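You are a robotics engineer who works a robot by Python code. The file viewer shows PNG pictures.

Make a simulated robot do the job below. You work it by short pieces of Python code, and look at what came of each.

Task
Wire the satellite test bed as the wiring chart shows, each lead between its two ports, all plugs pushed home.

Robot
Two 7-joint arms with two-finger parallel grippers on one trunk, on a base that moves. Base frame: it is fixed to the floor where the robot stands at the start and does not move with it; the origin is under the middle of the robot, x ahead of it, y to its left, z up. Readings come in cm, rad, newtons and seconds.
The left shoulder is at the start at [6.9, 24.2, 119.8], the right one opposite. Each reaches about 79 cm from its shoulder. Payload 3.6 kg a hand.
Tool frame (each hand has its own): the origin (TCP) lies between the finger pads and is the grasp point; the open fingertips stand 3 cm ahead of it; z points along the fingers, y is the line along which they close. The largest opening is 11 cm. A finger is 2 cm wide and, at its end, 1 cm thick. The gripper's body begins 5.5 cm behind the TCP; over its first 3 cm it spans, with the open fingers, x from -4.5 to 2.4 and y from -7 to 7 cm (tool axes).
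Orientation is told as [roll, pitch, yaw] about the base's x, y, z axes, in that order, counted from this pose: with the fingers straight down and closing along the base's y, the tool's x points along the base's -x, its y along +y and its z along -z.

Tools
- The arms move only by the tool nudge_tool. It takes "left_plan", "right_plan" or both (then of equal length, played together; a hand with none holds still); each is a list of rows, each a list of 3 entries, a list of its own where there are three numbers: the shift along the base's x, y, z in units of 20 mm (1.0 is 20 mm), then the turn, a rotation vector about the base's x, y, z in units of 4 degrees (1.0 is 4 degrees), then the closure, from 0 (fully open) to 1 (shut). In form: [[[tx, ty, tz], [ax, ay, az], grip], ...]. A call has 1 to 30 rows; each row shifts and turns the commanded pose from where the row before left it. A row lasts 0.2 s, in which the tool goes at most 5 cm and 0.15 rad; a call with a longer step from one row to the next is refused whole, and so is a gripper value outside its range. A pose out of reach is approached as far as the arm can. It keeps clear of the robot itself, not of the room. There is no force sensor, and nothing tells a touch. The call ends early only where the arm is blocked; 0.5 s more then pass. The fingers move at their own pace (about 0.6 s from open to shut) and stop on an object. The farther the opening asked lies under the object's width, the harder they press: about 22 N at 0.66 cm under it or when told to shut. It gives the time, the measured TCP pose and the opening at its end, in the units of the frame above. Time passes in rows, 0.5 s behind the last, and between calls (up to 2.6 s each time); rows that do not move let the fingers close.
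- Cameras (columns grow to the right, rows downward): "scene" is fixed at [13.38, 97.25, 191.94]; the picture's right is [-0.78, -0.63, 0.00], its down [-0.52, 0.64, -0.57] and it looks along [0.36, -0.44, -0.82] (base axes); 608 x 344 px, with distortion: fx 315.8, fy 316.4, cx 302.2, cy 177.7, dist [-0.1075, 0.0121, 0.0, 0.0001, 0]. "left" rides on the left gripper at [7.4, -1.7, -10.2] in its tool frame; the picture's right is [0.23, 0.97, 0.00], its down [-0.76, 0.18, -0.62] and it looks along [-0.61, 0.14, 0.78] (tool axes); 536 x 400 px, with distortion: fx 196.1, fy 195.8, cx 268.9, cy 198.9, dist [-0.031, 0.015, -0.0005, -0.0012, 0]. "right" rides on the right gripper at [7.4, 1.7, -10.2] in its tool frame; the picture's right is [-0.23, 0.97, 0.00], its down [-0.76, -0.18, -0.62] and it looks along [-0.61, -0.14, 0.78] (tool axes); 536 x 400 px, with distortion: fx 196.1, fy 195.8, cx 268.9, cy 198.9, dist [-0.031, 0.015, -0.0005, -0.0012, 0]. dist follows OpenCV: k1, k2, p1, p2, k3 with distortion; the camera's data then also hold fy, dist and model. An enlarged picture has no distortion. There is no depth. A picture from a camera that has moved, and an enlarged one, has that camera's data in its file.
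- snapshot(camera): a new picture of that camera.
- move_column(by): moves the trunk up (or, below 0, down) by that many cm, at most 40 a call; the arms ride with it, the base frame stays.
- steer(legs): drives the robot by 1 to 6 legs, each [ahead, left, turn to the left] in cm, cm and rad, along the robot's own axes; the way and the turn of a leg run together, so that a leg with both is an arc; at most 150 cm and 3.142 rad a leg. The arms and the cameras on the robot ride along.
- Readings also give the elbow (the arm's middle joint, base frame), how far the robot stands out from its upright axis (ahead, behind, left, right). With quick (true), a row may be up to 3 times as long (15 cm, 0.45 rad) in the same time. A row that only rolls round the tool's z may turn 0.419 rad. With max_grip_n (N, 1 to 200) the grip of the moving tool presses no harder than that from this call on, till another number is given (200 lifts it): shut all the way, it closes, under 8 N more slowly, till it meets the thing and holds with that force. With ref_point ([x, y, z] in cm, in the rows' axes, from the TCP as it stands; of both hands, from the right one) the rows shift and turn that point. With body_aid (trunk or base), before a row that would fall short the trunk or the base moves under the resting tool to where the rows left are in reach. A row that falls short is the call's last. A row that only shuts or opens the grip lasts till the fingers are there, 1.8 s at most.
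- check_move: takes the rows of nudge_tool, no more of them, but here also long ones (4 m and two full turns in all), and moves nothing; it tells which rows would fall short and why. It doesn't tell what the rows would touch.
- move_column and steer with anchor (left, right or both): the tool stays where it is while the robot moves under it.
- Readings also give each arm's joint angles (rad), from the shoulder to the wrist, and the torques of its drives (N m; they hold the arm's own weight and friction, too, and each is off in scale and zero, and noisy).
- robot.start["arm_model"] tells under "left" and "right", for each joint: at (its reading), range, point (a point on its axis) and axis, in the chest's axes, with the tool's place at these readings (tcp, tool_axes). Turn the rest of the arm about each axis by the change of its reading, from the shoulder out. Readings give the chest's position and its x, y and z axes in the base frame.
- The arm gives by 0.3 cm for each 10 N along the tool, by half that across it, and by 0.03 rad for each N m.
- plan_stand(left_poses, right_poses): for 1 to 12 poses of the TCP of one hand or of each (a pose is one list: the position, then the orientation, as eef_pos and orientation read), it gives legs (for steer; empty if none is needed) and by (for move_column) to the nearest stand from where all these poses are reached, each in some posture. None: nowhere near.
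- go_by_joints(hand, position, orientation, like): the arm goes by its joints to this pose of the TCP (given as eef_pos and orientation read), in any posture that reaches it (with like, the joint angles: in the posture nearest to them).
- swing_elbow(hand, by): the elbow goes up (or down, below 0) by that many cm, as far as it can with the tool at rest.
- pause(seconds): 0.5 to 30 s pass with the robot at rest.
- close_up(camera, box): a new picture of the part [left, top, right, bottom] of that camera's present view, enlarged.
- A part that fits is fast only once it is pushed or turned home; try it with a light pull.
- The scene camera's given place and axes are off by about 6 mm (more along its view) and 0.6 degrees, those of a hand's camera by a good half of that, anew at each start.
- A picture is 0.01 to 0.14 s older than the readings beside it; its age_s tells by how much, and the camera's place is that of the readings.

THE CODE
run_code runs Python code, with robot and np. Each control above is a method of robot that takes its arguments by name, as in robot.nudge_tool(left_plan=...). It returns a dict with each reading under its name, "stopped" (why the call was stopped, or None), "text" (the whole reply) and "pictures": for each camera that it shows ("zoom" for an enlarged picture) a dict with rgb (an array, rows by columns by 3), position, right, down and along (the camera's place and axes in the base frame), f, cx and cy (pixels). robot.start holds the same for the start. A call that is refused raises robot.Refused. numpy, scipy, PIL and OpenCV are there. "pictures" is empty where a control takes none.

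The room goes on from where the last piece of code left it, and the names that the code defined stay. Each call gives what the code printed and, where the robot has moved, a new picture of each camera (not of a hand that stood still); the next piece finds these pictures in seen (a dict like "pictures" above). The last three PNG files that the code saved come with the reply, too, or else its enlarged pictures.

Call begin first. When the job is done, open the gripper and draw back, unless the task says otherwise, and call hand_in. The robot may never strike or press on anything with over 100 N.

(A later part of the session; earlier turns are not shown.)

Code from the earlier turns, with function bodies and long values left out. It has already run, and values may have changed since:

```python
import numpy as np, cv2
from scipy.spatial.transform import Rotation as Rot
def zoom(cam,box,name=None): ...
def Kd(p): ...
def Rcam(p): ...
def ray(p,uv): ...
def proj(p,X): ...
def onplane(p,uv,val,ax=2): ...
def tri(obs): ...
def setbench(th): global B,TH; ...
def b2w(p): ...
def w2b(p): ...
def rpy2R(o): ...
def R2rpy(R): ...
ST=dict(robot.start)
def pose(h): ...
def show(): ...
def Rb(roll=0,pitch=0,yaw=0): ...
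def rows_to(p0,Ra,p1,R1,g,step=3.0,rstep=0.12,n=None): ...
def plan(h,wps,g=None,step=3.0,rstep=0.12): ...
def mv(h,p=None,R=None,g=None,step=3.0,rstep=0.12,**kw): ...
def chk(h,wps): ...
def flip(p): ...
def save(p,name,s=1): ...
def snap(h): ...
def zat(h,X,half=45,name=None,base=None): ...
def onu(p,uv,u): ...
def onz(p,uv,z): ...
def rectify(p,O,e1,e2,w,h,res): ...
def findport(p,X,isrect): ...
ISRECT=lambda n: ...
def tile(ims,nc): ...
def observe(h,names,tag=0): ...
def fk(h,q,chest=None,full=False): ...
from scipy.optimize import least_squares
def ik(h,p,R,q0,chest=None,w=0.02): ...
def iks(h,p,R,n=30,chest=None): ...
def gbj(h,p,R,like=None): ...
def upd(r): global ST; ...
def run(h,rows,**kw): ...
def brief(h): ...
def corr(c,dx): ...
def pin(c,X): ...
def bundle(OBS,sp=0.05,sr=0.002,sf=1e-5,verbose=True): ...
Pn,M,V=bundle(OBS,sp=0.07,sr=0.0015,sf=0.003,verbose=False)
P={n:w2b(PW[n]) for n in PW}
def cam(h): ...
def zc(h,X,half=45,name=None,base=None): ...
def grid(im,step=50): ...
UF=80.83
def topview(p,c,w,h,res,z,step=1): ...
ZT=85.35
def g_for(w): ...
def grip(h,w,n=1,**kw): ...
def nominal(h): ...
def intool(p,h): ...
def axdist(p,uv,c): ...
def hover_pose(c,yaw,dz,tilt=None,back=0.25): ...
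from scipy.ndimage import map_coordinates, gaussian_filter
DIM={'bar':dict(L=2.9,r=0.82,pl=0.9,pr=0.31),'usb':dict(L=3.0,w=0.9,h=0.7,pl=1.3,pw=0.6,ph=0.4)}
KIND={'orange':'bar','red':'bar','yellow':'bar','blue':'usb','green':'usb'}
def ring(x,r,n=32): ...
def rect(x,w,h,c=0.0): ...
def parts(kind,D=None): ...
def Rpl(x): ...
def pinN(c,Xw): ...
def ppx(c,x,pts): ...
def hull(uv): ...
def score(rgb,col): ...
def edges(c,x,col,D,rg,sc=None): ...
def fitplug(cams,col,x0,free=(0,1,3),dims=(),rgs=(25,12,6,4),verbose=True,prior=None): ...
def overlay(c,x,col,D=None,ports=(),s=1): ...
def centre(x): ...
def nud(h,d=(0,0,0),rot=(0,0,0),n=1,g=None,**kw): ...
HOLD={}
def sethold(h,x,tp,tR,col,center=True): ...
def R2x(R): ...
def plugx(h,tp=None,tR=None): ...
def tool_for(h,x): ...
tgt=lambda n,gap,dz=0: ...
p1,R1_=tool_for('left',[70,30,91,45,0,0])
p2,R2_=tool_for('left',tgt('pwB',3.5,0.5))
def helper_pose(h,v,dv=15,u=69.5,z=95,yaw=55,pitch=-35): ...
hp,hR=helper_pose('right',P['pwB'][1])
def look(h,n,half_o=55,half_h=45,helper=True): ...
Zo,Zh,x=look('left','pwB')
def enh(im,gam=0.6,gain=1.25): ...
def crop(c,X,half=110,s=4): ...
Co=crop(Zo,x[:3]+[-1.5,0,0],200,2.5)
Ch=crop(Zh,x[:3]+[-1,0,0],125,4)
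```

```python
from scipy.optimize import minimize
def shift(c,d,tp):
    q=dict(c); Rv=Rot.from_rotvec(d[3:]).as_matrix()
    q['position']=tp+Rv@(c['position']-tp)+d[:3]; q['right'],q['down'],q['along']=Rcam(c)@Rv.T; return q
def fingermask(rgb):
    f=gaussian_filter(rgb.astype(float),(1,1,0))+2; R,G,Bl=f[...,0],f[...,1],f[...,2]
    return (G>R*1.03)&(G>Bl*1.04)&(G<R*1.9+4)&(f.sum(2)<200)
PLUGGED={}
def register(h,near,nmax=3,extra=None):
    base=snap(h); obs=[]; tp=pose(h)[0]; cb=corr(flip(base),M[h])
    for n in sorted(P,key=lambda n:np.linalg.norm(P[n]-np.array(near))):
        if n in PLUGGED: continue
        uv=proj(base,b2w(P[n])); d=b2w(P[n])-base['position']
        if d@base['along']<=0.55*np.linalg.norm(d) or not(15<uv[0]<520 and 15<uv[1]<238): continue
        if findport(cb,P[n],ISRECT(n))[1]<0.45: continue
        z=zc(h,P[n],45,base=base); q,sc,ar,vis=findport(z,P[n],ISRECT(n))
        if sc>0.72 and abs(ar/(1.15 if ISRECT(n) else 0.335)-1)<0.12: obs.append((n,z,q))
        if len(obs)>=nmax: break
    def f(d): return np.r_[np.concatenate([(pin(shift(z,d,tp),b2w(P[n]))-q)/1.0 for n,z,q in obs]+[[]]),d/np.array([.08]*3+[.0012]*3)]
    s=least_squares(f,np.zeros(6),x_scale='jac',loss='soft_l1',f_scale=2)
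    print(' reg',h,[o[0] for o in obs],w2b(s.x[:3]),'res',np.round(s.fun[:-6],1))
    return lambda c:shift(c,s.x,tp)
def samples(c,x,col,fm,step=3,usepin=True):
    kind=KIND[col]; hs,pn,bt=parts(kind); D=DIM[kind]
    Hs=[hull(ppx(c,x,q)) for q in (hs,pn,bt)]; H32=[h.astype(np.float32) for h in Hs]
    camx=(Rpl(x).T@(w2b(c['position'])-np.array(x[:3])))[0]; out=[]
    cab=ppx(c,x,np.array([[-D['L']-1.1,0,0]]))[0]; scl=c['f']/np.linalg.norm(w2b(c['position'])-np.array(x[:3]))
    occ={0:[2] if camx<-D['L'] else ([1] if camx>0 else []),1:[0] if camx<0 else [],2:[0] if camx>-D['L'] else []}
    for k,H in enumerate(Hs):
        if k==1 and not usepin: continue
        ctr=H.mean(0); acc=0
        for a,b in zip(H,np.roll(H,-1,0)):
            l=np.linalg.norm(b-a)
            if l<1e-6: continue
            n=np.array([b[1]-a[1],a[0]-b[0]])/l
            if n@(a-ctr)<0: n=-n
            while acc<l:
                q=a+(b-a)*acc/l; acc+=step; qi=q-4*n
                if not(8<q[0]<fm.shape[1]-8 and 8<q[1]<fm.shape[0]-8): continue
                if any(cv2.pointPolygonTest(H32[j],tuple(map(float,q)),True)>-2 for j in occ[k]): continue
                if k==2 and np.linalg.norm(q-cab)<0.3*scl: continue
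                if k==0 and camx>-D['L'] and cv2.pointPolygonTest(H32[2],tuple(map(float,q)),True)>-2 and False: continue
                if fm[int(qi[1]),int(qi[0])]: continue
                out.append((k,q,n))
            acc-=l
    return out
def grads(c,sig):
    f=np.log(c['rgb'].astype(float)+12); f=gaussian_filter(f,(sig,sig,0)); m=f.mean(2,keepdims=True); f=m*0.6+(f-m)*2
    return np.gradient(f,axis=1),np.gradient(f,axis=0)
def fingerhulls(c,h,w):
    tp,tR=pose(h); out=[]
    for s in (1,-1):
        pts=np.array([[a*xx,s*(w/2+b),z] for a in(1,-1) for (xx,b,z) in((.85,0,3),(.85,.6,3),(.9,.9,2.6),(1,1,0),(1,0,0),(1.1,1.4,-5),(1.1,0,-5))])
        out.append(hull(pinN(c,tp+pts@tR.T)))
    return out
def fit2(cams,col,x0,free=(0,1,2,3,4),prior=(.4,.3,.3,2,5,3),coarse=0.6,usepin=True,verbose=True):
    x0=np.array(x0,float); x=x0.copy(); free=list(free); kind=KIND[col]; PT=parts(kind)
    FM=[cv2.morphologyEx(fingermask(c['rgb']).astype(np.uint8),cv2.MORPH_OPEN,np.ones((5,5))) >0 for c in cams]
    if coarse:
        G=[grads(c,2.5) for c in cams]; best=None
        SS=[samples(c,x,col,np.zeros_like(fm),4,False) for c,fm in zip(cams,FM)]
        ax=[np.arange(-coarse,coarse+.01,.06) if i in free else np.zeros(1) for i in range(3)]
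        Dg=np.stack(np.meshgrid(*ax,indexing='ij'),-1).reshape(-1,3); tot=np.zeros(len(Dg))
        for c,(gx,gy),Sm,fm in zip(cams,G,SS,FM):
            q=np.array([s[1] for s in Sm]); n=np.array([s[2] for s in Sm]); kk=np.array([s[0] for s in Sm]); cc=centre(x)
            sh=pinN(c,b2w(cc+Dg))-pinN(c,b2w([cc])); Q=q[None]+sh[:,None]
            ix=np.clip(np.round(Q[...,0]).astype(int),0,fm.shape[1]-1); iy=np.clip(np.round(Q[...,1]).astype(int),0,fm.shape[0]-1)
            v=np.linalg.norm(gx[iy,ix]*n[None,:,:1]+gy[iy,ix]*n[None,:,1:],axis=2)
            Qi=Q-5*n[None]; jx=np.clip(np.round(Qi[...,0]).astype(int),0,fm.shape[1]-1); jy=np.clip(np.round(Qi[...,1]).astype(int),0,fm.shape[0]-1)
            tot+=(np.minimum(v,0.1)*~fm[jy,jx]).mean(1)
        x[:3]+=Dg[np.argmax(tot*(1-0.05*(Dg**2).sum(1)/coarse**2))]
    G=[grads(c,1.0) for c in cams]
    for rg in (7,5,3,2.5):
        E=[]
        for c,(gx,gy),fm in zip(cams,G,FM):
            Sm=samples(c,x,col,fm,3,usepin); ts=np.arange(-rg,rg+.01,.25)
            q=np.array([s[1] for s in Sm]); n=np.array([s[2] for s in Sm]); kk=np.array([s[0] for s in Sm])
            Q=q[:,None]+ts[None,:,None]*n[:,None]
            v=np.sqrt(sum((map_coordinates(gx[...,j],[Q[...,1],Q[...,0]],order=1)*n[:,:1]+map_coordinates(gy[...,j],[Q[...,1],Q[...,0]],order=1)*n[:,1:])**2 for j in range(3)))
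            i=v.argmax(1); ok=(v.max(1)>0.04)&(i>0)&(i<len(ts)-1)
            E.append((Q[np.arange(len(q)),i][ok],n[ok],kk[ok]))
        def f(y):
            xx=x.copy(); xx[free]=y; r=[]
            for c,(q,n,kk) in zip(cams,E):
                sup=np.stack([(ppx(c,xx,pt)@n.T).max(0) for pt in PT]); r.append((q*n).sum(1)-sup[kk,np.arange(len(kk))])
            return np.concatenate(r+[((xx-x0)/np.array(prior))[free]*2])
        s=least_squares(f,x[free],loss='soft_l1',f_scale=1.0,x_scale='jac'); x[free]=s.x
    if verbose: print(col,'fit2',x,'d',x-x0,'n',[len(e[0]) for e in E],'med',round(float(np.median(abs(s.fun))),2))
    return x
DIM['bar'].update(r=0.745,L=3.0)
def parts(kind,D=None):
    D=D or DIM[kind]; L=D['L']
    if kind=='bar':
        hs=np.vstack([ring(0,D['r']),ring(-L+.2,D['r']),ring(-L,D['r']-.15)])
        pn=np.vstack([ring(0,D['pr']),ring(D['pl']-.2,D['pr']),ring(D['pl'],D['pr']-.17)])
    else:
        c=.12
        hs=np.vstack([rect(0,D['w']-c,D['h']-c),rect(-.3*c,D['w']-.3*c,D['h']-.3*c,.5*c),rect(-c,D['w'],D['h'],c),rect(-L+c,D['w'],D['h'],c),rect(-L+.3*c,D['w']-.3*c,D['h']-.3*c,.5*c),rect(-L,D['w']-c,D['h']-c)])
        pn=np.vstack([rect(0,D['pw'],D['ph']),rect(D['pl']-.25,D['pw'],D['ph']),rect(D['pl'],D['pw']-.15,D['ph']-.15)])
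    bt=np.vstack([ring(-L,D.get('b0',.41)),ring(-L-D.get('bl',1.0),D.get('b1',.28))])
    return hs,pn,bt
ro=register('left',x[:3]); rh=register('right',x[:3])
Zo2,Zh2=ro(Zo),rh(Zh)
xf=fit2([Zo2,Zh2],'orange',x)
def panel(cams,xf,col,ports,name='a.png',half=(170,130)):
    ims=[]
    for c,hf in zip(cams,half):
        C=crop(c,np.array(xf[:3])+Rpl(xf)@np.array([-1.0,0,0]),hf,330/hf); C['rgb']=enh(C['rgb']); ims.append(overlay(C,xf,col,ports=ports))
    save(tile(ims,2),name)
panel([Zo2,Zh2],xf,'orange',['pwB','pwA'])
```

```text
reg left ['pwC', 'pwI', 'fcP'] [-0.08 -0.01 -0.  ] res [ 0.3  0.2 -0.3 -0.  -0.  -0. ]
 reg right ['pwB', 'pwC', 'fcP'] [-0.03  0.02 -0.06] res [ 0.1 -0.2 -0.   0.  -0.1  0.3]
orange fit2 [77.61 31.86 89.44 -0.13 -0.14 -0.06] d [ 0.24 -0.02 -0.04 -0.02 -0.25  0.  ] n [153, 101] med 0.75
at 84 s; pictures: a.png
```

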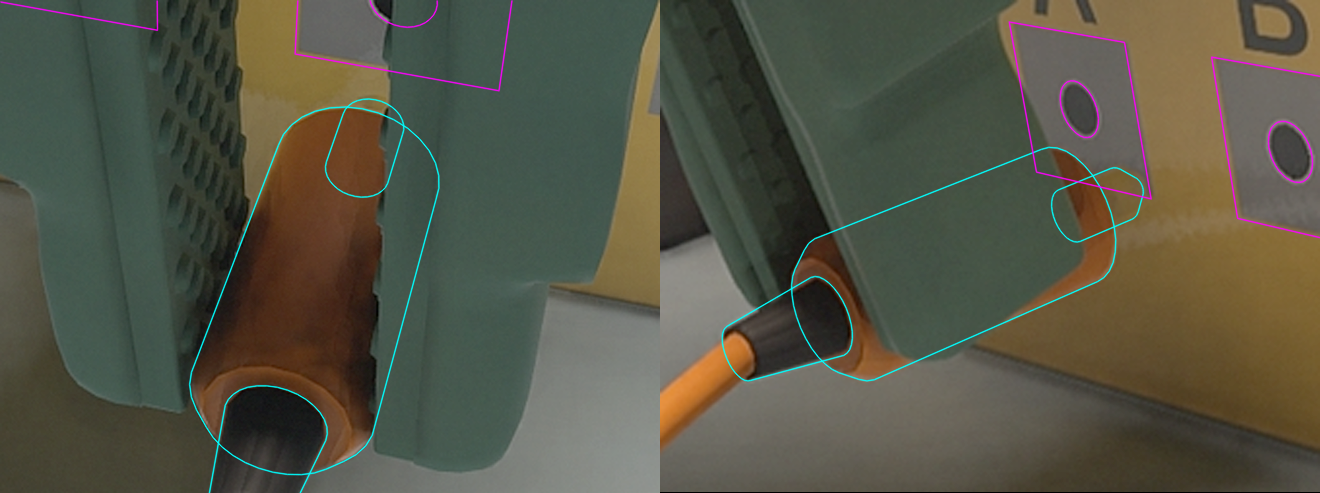

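```python
XE={'left':xf.copy()}
OTHER={'left':'right','right':'left'}
REGC={}
def regc(h,near):
    key=(h,tuple(ST[h+'_eef_pos']),ST['time'])
    if key not in REGC: REGC[key]=register(h,near)
    return REGC[key]
def measure(h,n,coarse=0.3,name='a.png',usepin=True,free=None,prior=(.4,.3,.3,2,5,3)):
    global LAST
    col=HOLD[h]['col']; x=XE[h]; o=OTHER[h]
    Zo=regc(h,x[:3])(zc(h,x[:3]+[-1.2,0,0],55)); Zh=regc(o,x[:3])(zc(o,x[:3]+[-0.5,0,0],45))
    free=free or ((0,1,2,3,4) if KIND[col]=='bar' else (0,1,2,3,4,5))
    xf=fit2([Zo,Zh],col,x,coarse=coarse,usepin=usepin,free=free,prior=prior); XE[h]=xf; LAST=(Zo,Zh)
    tip=xf[:3]+Rpl(xf)@np.array([DIM[KIND[col]]['pl'],0,0])
    print(' tip - port',tip-np.r_[UF,P[n][1:]],'gap',round(UF-xf[0],2),'angles',xf[3:],'open',ST[h+'_opening'])
    if name: panel([Zo,Zh],xf,col,[n],name)
    return xf
def goplug(h,xt,n=None,rot=True,step=0.7):
    "move the held plug from its estimated pose to xt"
    x=XE[h]; xt=np.array(xt,float)
    if not rot: xt[3:]=x[3:]
    dR=Rpl(xt)@Rpl(x).T; tp=w2b(pose(h)[0]); tpn=xt[:3]+dR@(tp-x[:3]); d=tpn-tp; rv=np.degrees(Rot.from_matrix(dR).as_rotvec())
    n=n or max(1,int(np.ceil(max(np.linalg.norm(d)/step,np.linalg.norm(rv)/3))))
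    r=nud(h,d,rv,n); XE[h]=xt; return r
goplug('left',tgt('pwB',1.2),rot=False)
xf=measure('left','pwB')
```

```text
reg left ['pwI', 'fcP'] [-0.07 -0.07  0.03] res [-0.1  0.2  0.1 -0.1]
 reg right ['fc1', 'fc2'] [-0.03  0.   -0.07] res [ 0.1 -0.4 -0.1  0.5]
orange fit2 [79.57 32.04 89.02 -0.02  0.23 -0.06] d [-0.06  0.02 -0.02  0.11  0.36  0.  ] n [155, 90] med 0.72
 tip - port [-0.36  0.02 -0.02] gap 1.26 angles [-0.02  0.23 -0.06] open 1.34
at 86 s; pictures: scene, left, a.png
```

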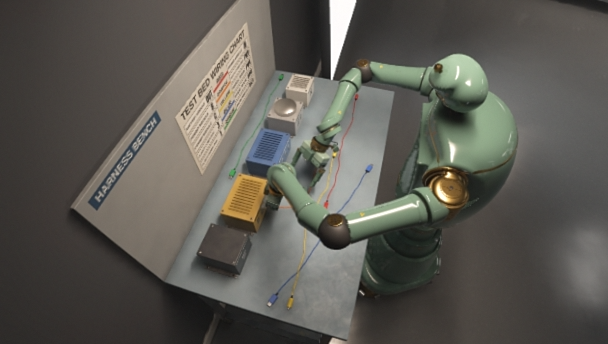

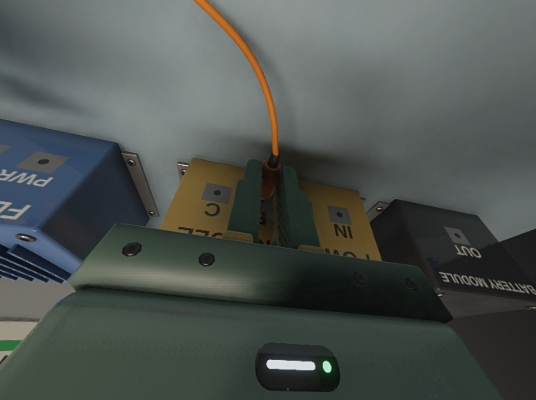

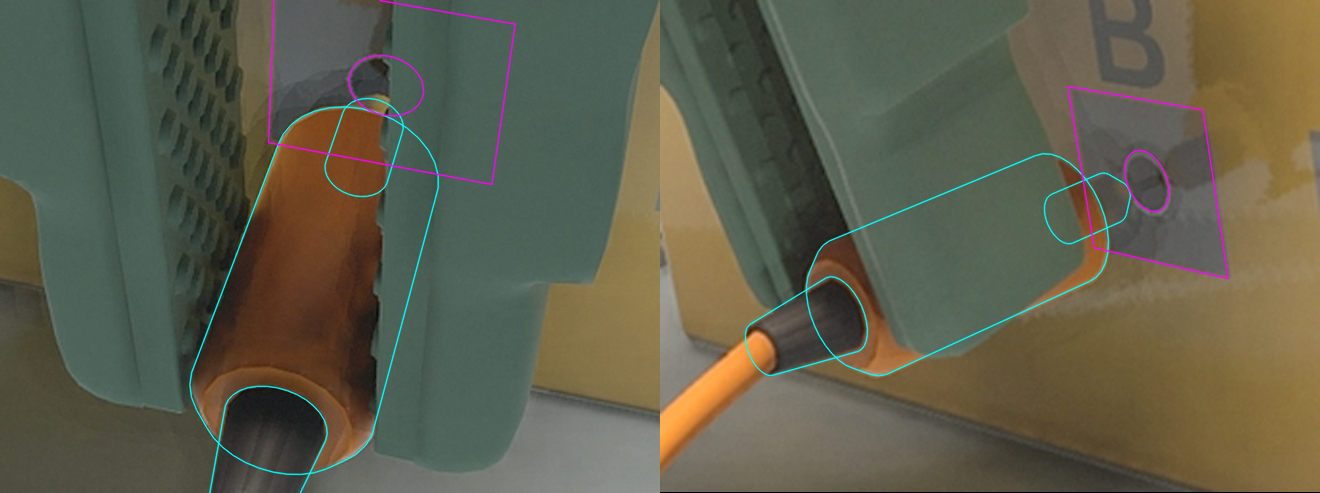

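```python
print(ST['left_joint torques'])
goplug('left',tgt('pwB',0.5),rot=False,step=0.25); print(ST['left_joint torques'])
xf=measure('left','pwB',usepin=False,name='a.png')
if xf[0]>UF-0.7:
    goplug('left',tgt('pwB',-0.1),rot=False,step=0.2); print(ST['left_joint torques']); XE['left'][0]=UF-0.1
    xf=measure('left','pwB',usepin=False,name='b.png')
```

```text
[16.38, 0.58, 7.54, -0.23, -0.22, -0.18, 0.06]
[17.63, 0.31, 8.51, -2.11, -0.83, -0.62, -0.03]
 reg left ['pwI', 'fcP'] [-0.16 -0.02  0.12] res [-0.3  0.2  0.2 -0.1]
 reg right ['fcP', 'fc1', 'fc2'] [-0.04  0.   -0.06] res [ 0.2 -0.3 -0.3 -0.3  0.   0.7]
orange fit2 [80.16 32.06 89.05 -0.01 -0.31 -0.06] d [-0.17  0.04  0.01  0.01 -0.53  0.  ] n [153, 78] med 0.73
 tip - port [0.23 0.04 0.  ] gap 0.67 angles [-0.01 -0.31 -0.06] open 1.34
[18.44, 0.29, 8.66, -1.91, -1.18, -1.68, -0.01]
 reg left ['pwI', 'fcP'] [-0.06  0.01 -0.04] res [-0.1  0.3  0.  -0.1]
 reg right ['fcP', 'fc1', 'fc2'] [-0.08  0.04 -0.13] res [-0.   0.4 -0.2 -0.1  0.1  0. ]
orange fit2 [80.73 32.04 89.06  0.1  -1.03 -0.06] d [ 0.    0.02  0.02  0.12 -0.73  0.  ] n [156, 73] med 0.63
 tip - port [ 0.8   0.02 -0.  ] gap 0.1 angles [ 0.1  -1.03 -0.06] open 1.34
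at 88 s; pictures: scene, left, a.png, b.png
```

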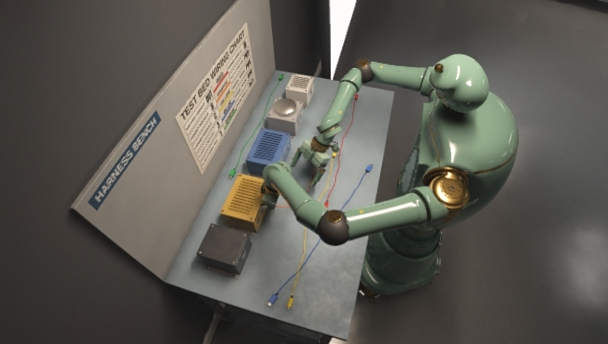

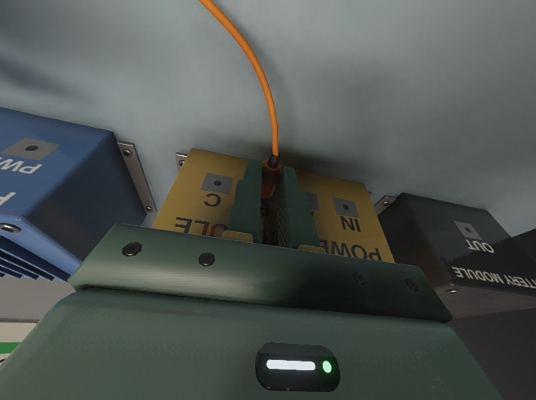

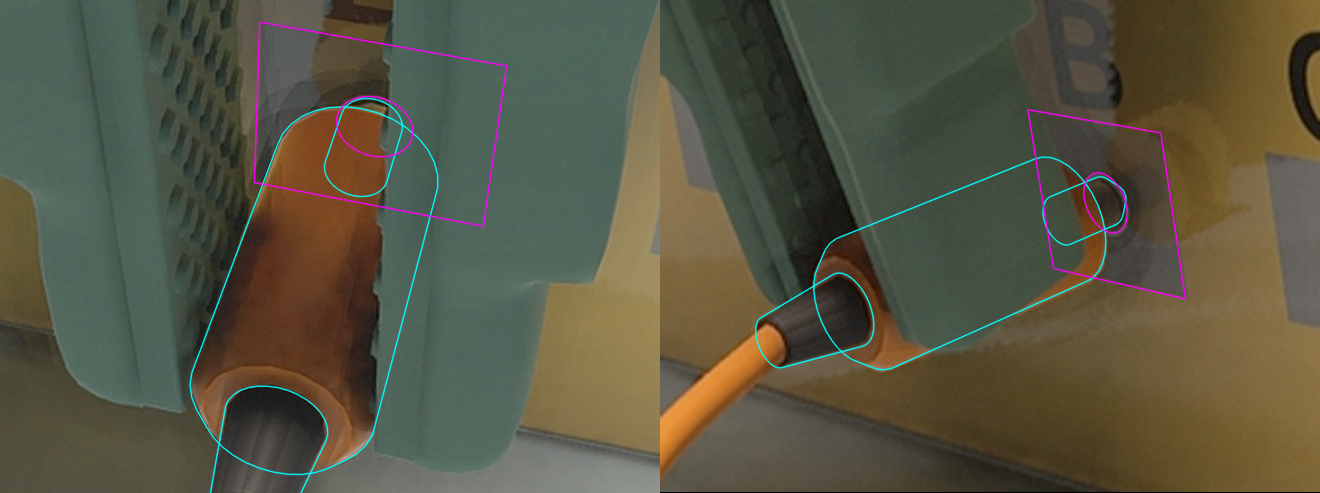

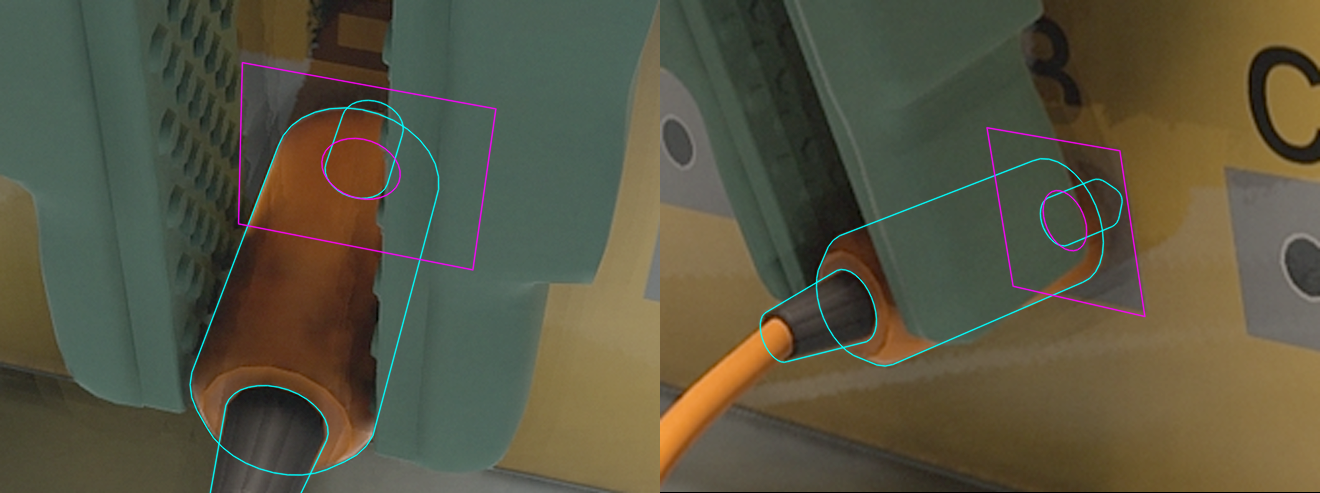

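```python
def jac_at(h,Xb):
    q=np.array(ST[h+'_joint angles']); p,R=fk(h,q); t=R.T@(b2w(Xb)-pose(h)[0]); J=[]
    for i in range(7):
        qq=q.copy(); qq[i]+=1e-4; a,b=fk(h,qq); J.append(w2b((a+b@t)-(p+R@t))/1e-4/100)
    return np.array(J)
def force(h,t0):
    J=jac_at(h,XE[h][:3]); d=np.array(ST[h+'_joint torques'])-t0; w=1/np.array([1.,1,.8,.8,.25,.25,.15])
    fu=(J[:,0]*w)@(d*w)/((J[:,0]*w)@(J[:,0]*w))
    return round(float(fu),1)
T0=np.array([16.38,0.58,7.54,-0.23,-0.22,-0.18,0.06]); print('F',force('left',T0))
for i in range(2):
    nud('left',(0.18,0,0),n=2); print('F',force('left',T0),ST['left_joint torques'])
    xf=measure('left','pwB',usepin=False,coarse=0,name='a.png')
```

```text
F 7.7
F 8.8 [19.45, -0.24, 9.21, -2.29, -1.37, -1.7, 0.03]
 reg left ['pwI', 'fcP'] [-0.06 -0.06 -0.06] res [0.1 0.  0.  0.1]
 reg right ['fcP', 'fc1', 'fc2'] [-0.08  0.05 -0.13] res [-0.   0.1 -0.2 -0.1  0.1  0.2]
orange fit2 [80.81 32.04 89.05  0.16 -1.32 -0.06] d [ 0.08  0.   -0.01  0.06 -0.29  0.  ] n [152, 72] med 0.75
 tip - port [ 0.88  0.03 -0.01] gap 0.02 angles [ 0.16 -1.32 -0.06] open 1.34
F 11.5 [18.86, -0.02, 9.44, -3.57, -1.81, -2.24, -0.02]
 reg left ['pwI', 'fcP'] [-0.05 -0.06 -0.06] res [0.1 0.1 0.  0.1]
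 reg right ['fcP', 'fc1', 'fc2'] [-0.07  0.04 -0.13] res [ 0.1  0.2 -0.3 -0.   0.1  0.1]
orange fit2 [80.81 32.04 89.05  0.16 -1.41 -0.06] d [ 0.   -0.   -0.01 -0.   -0.09  0.  ] n [150, 73] med 0.59
 tip - port [ 0.88  0.02 -0.02] gap 0.02 angles [ 0.16 -1.41 -0.06] open 1.34
at 89 s; pictures: scene, a.png
```

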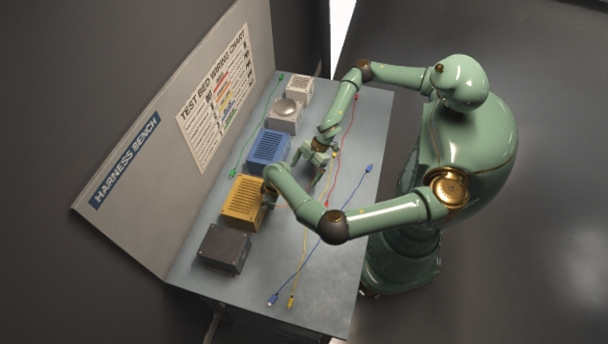

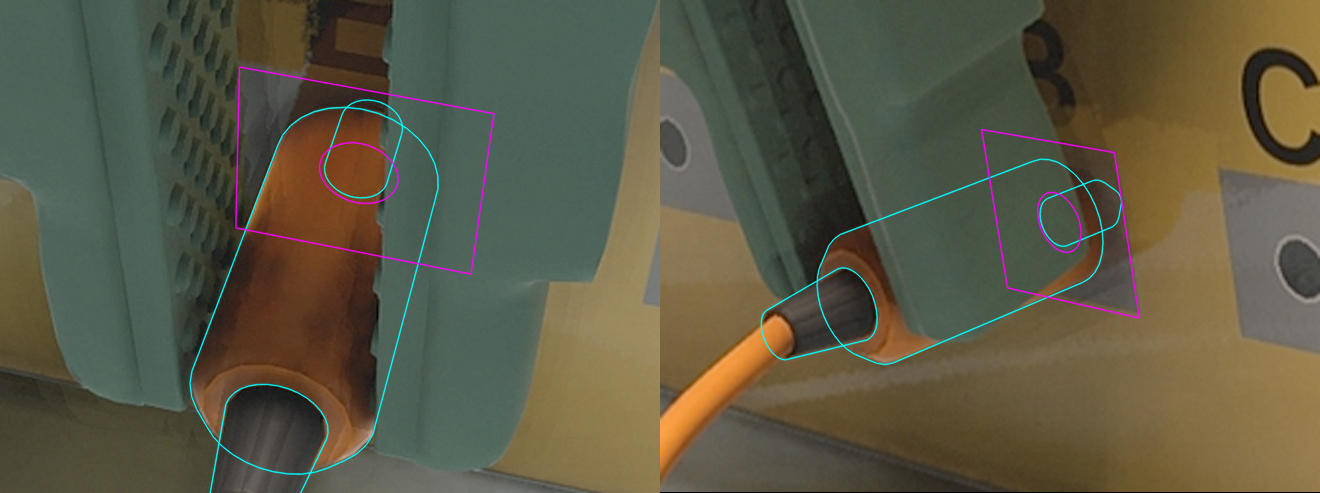

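```python
for i in range(4):
    nud('left',(-0.19,0,0),n=2); print('F',force('left',T0),ST['left_joint torques'],w2b(pose('left')[0]))
xf=measure('left','pwB',usepin=False,coarse=0.3,name='a.png')
```

```text
F 7.5 [17.89, -0.21, 8.91, -2.09, -1.14, -1.65, -0.05] [78.32 32.04 92.01]
F 6.1 [18.26, 0.15, 8.92, -2.37, -1.04, -1.12, -0.03] [78.31 32.05 92.  ]
F 1.9 [17.44, 0.14, 8.06, -1.4, -0.39, -0.43, -0.05] [78.29 32.05 91.99]
F -2.0 [16.93, 0.58, 7.46, 0.39, 0.24, 0.15, -0.03] [78.28 32.05 91.97]
 reg left ['pwI', 'fcP'] [-0.12 -0.08  0.05] res [-0.1 -0.1  0.1  0.1]
 reg right ['fcP', 'fc1', 'fc2'] [ 0.04  0.05 -0.06] res [ 0.4  0.2 -0.  -0.1 -0.3  0. ]
orange fit2 [80.81 32.03 89.04  0.1  -0.93 -0.06] d [-0.01 -0.01 -0.01 -0.07  0.48  0.  ] n [154, 74] med 0.75
 tip - port [ 0.87  0.02 -0.02] gap 0.02 angles [ 0.1  -0.93 -0.06] open 1.34
at 91 s; pictures: scene, a.png
```

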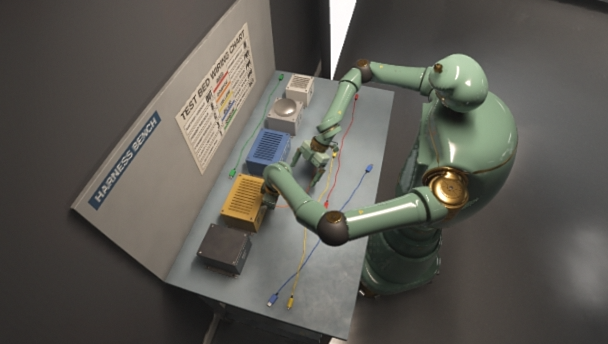

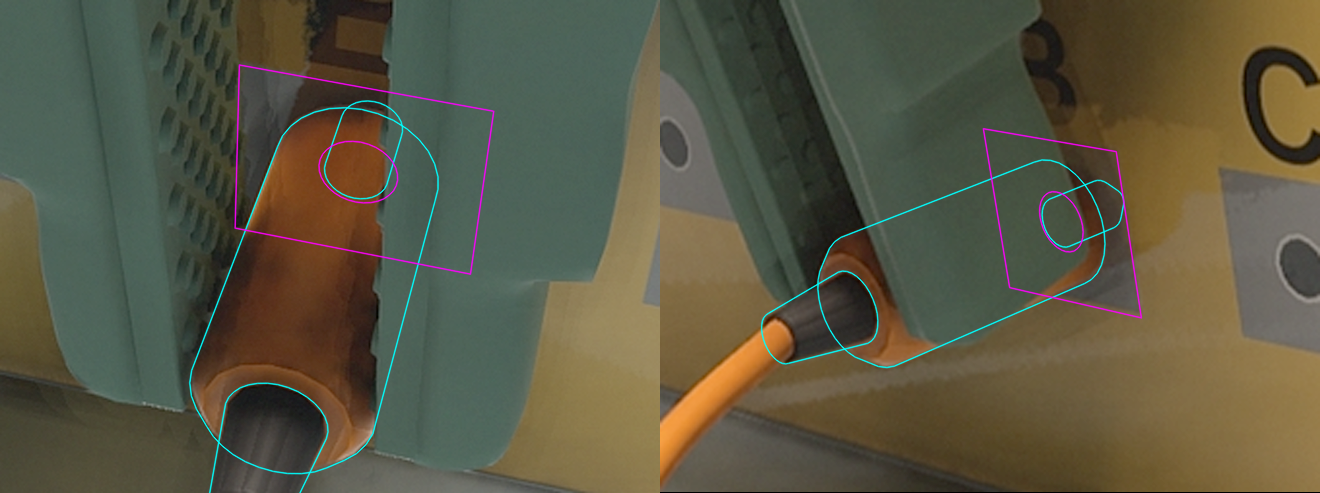

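```python
def release(h,n,w=2.5):
    grip(h,w); nud(h,(-0.5,0,2.4),n=3); nud(h,(-1.5,0,3.5),n=2)
    PLUGGED[n]=HOLD[h]['col']
nud('left',(0.1,0,0)); release('left','pwB')
xf=measure('left','pwB',usepin=False,coarse=0.2,name='a.png')
def scenetop(name='b.png'):
    a=zoom('scene',[190,170,400,330]); b=zoom('scene',[240,60,410,200])
    ia=topview(a,(71,10),62,32,0.1,ZT+.3,5); ib=topview(b,(71,10),62,32,0.1,ZT+.3,5)
    ma=(ia[...,0]>200)&(ia[...,1]<60)&(ia[...,2]>200); ma=cv2.dilate(ma.astype(np.uint8),np.ones((7,7)))>0; ma[:,620:]=True
    mb=(ib[...,0]>200)&(ib[...,1]<60)&(ib[...,2]>200); mb=cv2.dilate(mb.astype(np.uint8),np.ones((7,7)))>0
    im=np.where((ma&~mb)[...,None],ib,ia); save(im,name)
scenetop()
```

```text
reg left ['pwC', 'fcP', 'fc1'] [-0.05 -0.02  0.1 ] res [-0.2 -0.2 -0.  -0.   0.3  0.1]
 reg right ['pwC', 'pwI', 'fc1'] [ 0.04  0.05 -0.08] res [ 0.4  0.3  0.1  0.1 -0.3 -0.1]
orange fit2 [80.82 32.02 89.04  0.1  -0.76 -0.06] d [ 0.02 -0.01  0.01  0.    0.17  0.  ] n [163, 123] med 0.5
 tip - port [ 0.89  0.01 -0.01] gap 0.01 angles [ 0.1  -0.76 -0.06] open 2.46
at 95 s; pictures: scene, left, a.png, b.png
```

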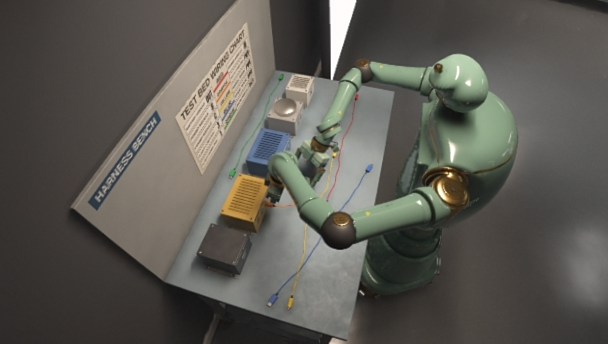

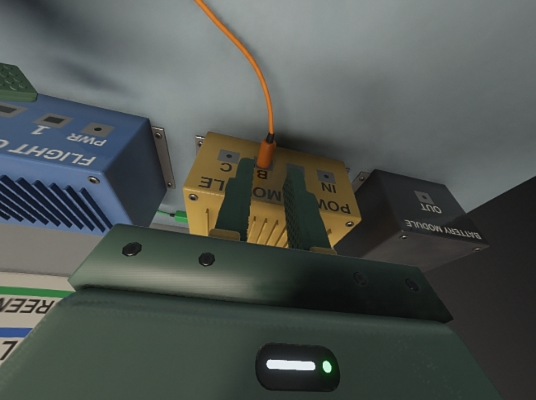

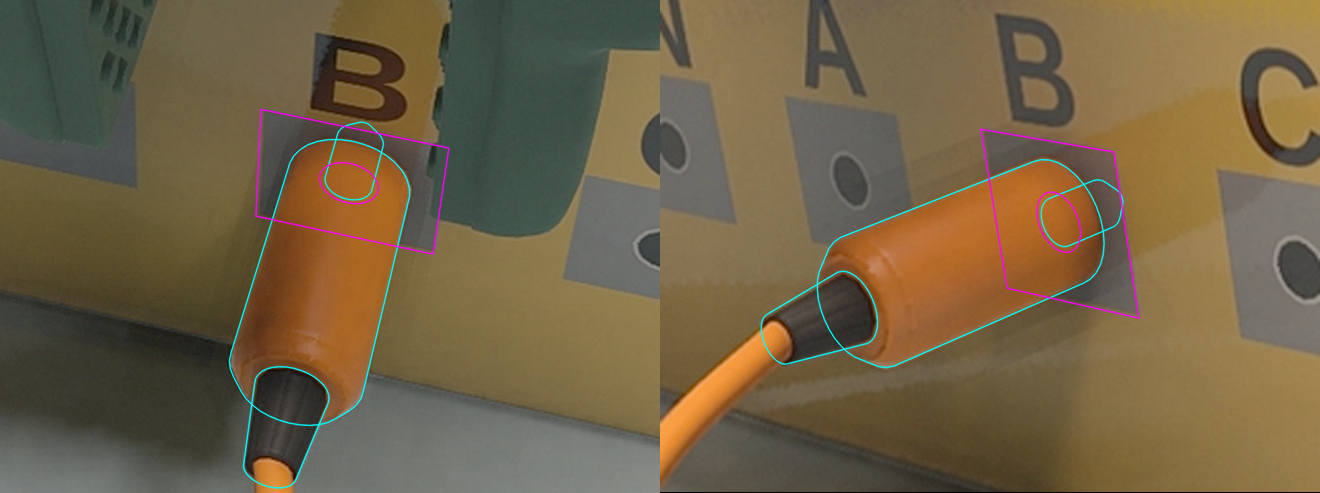

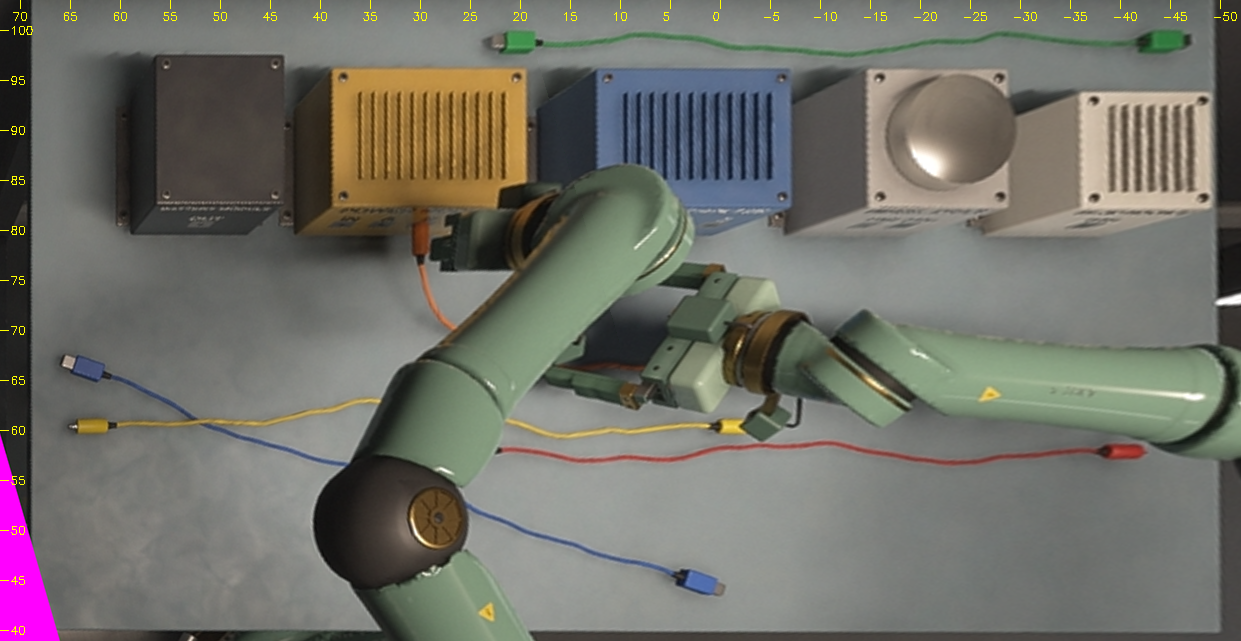

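```python
def rough(h,col,guess,yaw,w=7,show=None):
    c=cam(h); zc_=ZT+0.72; res=0.05
    im,G,uv=rectify(c,(guess[0],guess[1],zc_),(0,-1,0),(-1,0,0),w,w,res)
    hsv=cv2.cvtColor(im,cv2.COLOR_RGB2HSV).astype(int); H_,S_,V_=hsv[...,0],hsv[...,1],hsv[...,2]
    lo,hi={'orange':(7,17),'red':(-6,5),'yellow':(21,32),'blue':(102,120),'green':(50,80)}[col]
    m=(((H_-lo)%180)<=hi-lo)&(S_>(140 if col=='green' else 105))&(V_>40)
    m=cv2.morphologyEx(m.astype(np.uint8),cv2.MORPH_CLOSE,np.ones((5,5)))
    m=cv2.morphologyEx(m,cv2.MORPH_OPEN,cv2.getStructuringElement(cv2.MORPH_ELLIPSE,(21,21)))
    n,lab,st,ce=cv2.connectedComponentsWithStats(m)
    if show: save(im,show,2)
    cands=[i for i in range(1,n) if 2.5<st[i,4]*res*res<14]
    if not cands: print('no plug found'); return None
    i=min(cands,key=lambda i:np.hypot(*(ce[i]-w/res))); pts=G[lab==i][:,:2]; ctr=pts.mean(0)
    e=np.linalg.svd(pts-ctr,full_matrices=False)[2][0]; a=np.degrees(np.arctan2(e[1],e[0])); a=yaw+((a-yaw+90)%180-90)
    x=np.r_[ctr+1.5*np.array([np.cos(np.radians(a)),np.sin(np.radians(a))]),zc_,a,0,0]; print('rough',ctr,round(a,1),'area',st[i,4]*res*res); return x
ZP={'bar':86.03,'usb':86.0}
def locate(h,col,x,name='a.png',wide=True):
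    x=np.array(x,float); x[2]=ZP[KIND[col]]; Z=zc(h,centre(x),45)
    if wide: x,_=fitplug([Z],col,x,verbose=False)
    x=fit2([Z],col,x,free=(0,1,3),coarse=0.2,prior=(1,1,1,20,5,5))
    if name:
        C=dict(Z); C['rgb']=enh(Z['rgb']); save(overlay(C,x,col),name)
    return x,Z
mv('left',(66,38,102),Rb(0,-20,-10))
run('right',plan('right',[((64,0,102),Rb(0,-25,20)),((68,-24,99),Rb(0,-12,-85))],g=g_for(3.5))); brief('right')
x=rough('right','orange',(69,-28),-88,w=10)
x,Z=locate('right','orange',x)
```

```text
right [ 67.76 -24.09  98.99] [ -0.   -12.03 -85.07] open 3.49 q [ 1.81  0.96 -1.78  1.8  -2.32  1.92 -1.44]
rough [ 69.08 -26.05] -85.2 area 5.235
orange fit2 [ 69.23 -27.37  86.03 -85.23   0.     0.  ] d [-0.01  0.    0.   -0.1   0.    0.  ] n [186] med 0.75
at 101 s; pictures: scene, right, left, a.png
```

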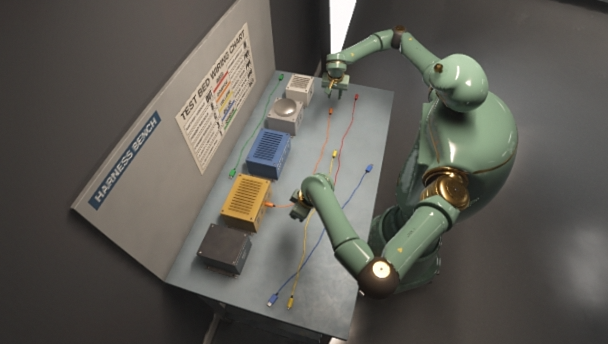

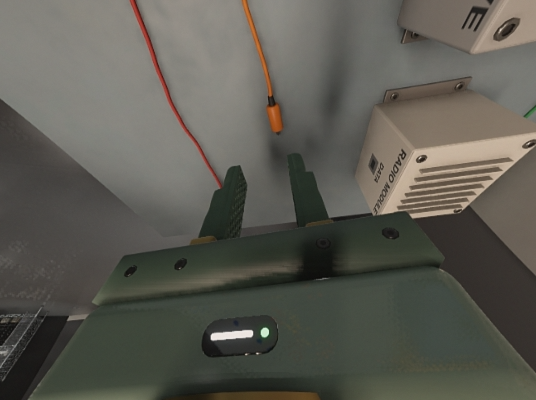

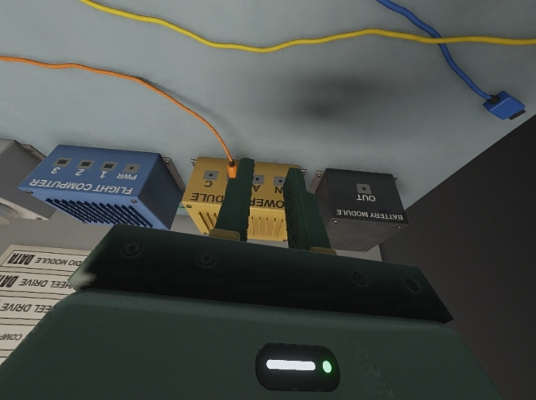

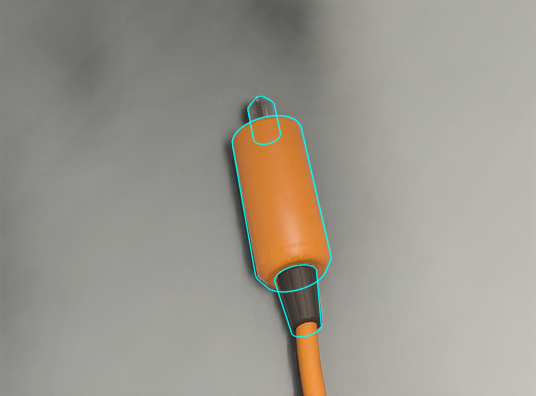

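```python
def descend(h,col,x,w=2.7,back=0.15,tilt=None):
    p,R=hover_pose(centre(x),x[3],3.0,tilt,back); mv(h,p,R,g=g_for(w),step=2)
    x,Z=locate(h,col,x,None,wide=False)
    p,R=hover_pose(centre(x),x[3],0,tilt,back); mv(h,p,R,step=0.7)
    x,Z=locate(h,col,x,'a.png',wide=False)
    p,R=hover_pose(centre(x),x[3],0,tilt,back); brief(h); print('want',p,round(x[3],1),'err',w2b(pose(h)[0])-p)
    return x,Z
def closelift(h,col,x,up=3):
    tp,tR=pose(h); grip(h,0); sethold(h,x,tp,tR,col); print('opening',ST[h+'_opening'])
    nud(h,(0,0,up),n=max(2,int(up/0.9))); brief(h); XE[h]=plugx(h)
    Z=zc(h,centre(XE[h]),55); C=dict(Z); C['rgb']=enh(Z['rgb']); save(overlay(C,XE[h],col),'b.png')
x,Z=descend('right','orange',x)
closelift('right','orange',x)
```

```text
orange fit2 [ 69.31 -27.46  86.03 -84.89   0.     0.  ] d [ 0.08 -0.09  0.    0.34  0.    0.  ] n [248] med 0.47
orange fit2 [ 69.33 -27.26  86.03 -84.92   0.     0.  ] d [ 0.02  0.21  0.   -0.03  0.    0.  ] n [248] med 0.5
right [ 68.97 -25.04  88.71] [ -0.17 -12.03 -84.96] open 2.67 q [ 1.58  0.9  -1.79  1.64 -2.35  1.68 -1.36]
want [ 69.13 -24.99  88.65] -84.9 err [-0.16 -0.05  0.06]
hold [-1.63  0.    3.09] axis [-0.98  0.    0.21] tilt 12.03
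opening 1.36
right [ 69.06 -25.09  91.66] [  0.17 -11.97 -85.13] open 1.36 q [ 1.64  0.93 -1.78  1.68 -2.34  1.74 -1.39]
at 106 s; pictures: scene, right, a.png, b.png
```

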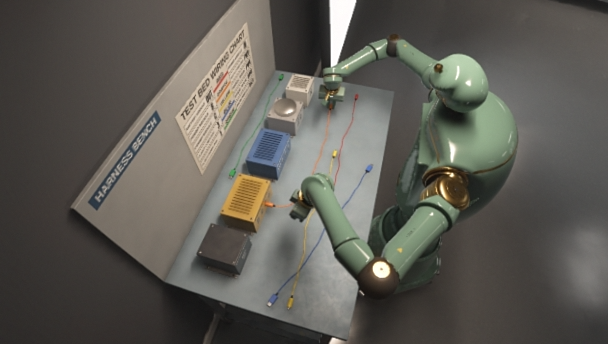

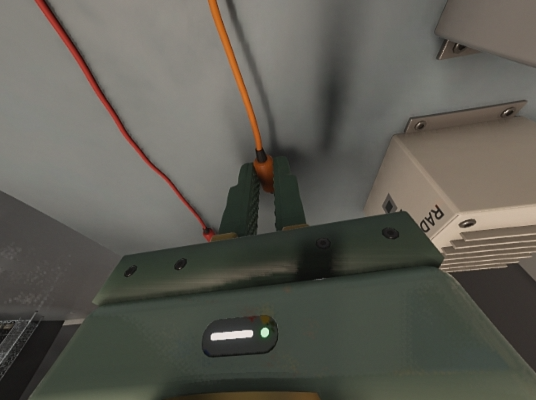

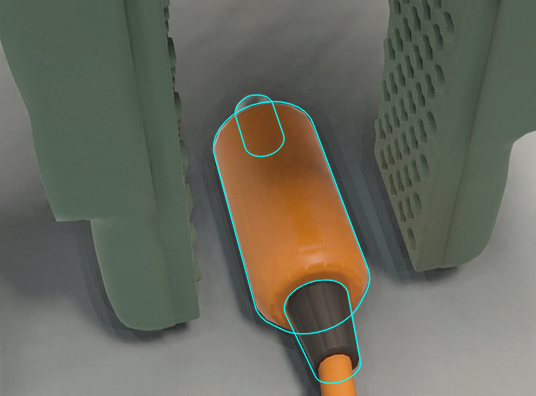

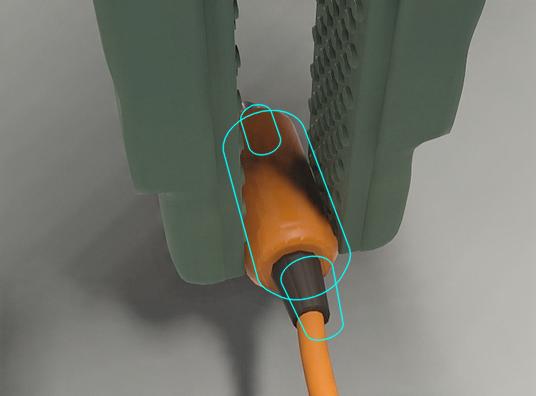

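```python
def carry(h,xs,step=2.5):
    wps=[tool_for(h,x) for x in xs]; rows=plan(h,wps,step=step,rstep=0.1)
    for i in (0,):
        r=robot.check_move(**{h+'_plan':plan(h,wps,step=8,rstep=0.25)})
        if 'every row is in reach' not in r['text']: print(r['text']); return False
    run(h,rows); brief(h); XE[h]=plugx(h); print('plug',XE[h]); return True
carry('right',[[69,-24,96,-70,0,0],[70,-8,97,0,0,0],[74,15,93,0,0,0],tgt('fcP',3.5,0.5)])
for yaw in (55,45,35):
    hp,hR=helper_pose('left',P['fcP'][1],yaw=yaw); chk('left',[(hp,hR)])
```

```text
right [74.78 15.03 92.33] [ -0.06 -11.97   0.01] open 1.36 q [ 1.63 -0.1  -1.77  1.04 -2.19  1.53 -2.4 ]
plug [77.01 15.03 89.65 -0.   -0.06 -0.06]
left 6 left hand would fall short: row 5, 6 (row 5: joint 3, 7 at its end (1 is at the shoulder); short by 0.7 cm and 0.052 rad; another posture of the arm reaches the last pose; with body_aid the robot looks for a place from which the rows are in reach)
left 5 every row is in reach
left 4 every row is in reach
at 112 s; pictures: scene, right
```

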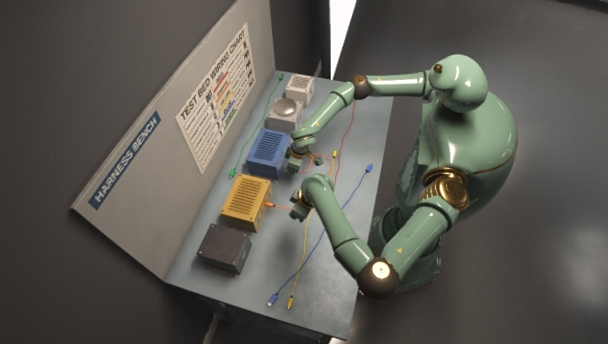

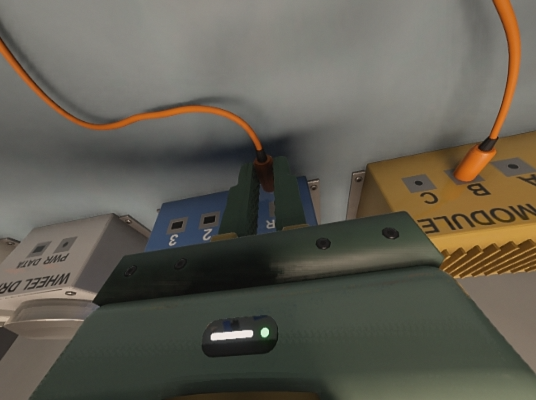

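```python
chk('right',[tool_for('right',tgt('fcP',-0.8))])
hp,hR=helper_pose('left',P['fcP'][1],yaw=45,dv=14,u=68.5); mv('left',hp,hR,g=0); brief('left')
XE['right']=plugx('right')
xf=measure('right','fcP',coarse=0.6,name='b.png')
goplug('right',tgt('fcP',1.25),rot=False)
xf=measure('right','fcP')
```

```text
right 1 every row is in reach
left [68.62 29.08 95.15] [ -0.11 -34.72 -44.97] open 11.0 q [ 1.7   1.04 -1.86  2.04 -2.13  0.84 -3.02]
 reg right ['fc2', 'fc3', 'pwC'] [ 0.01 -0.1  -0.17] res [-0.   0.1 -0.  -0.   0.3  0.1]
 reg left ['fcP', 'pwC', 'pwA'] [ 0.01 -0.05  0.08] res [ 0.1  0.  -0.  -0.1  0.1 -0.1]
orange fit2 [77.32 14.88 89.37 -0.14 -0.5  -0.06] d [ 0.22 -0.15 -0.12 -0.14 -0.44  0.  ] n [161, 93] med 0.75
 tip - port [-2.61 -0.26  0.28] gap 3.51 angles [-0.14 -0.5  -0.06] open 1.36
 reg right ['fc2', 'fc3', 'pwC'] [-0.04  0.05 -0.18] res [-0.1  0.  -0.1  0.1  0.1  0.2]
 reg left ['fc3', 'pwC', 'pwA'] [ 0.1  -0.07  0.1 ] res [-0.4 -0.8  0.2 -0.2  0.1  0.3]
orange fit2 [79.77 15.26 89.12 -0.26 -0.63 -0.06] d [ 0.19  0.13  0.04 -0.12 -0.13  0.  ] n [157, 70] med 0.75
 tip - port [-0.16  0.12  0.03] gap 1.06 angles [-0.26 -0.63 -0.06] open 1.36
at 115 s; pictures: scene, right, left, b.png, a.png
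```

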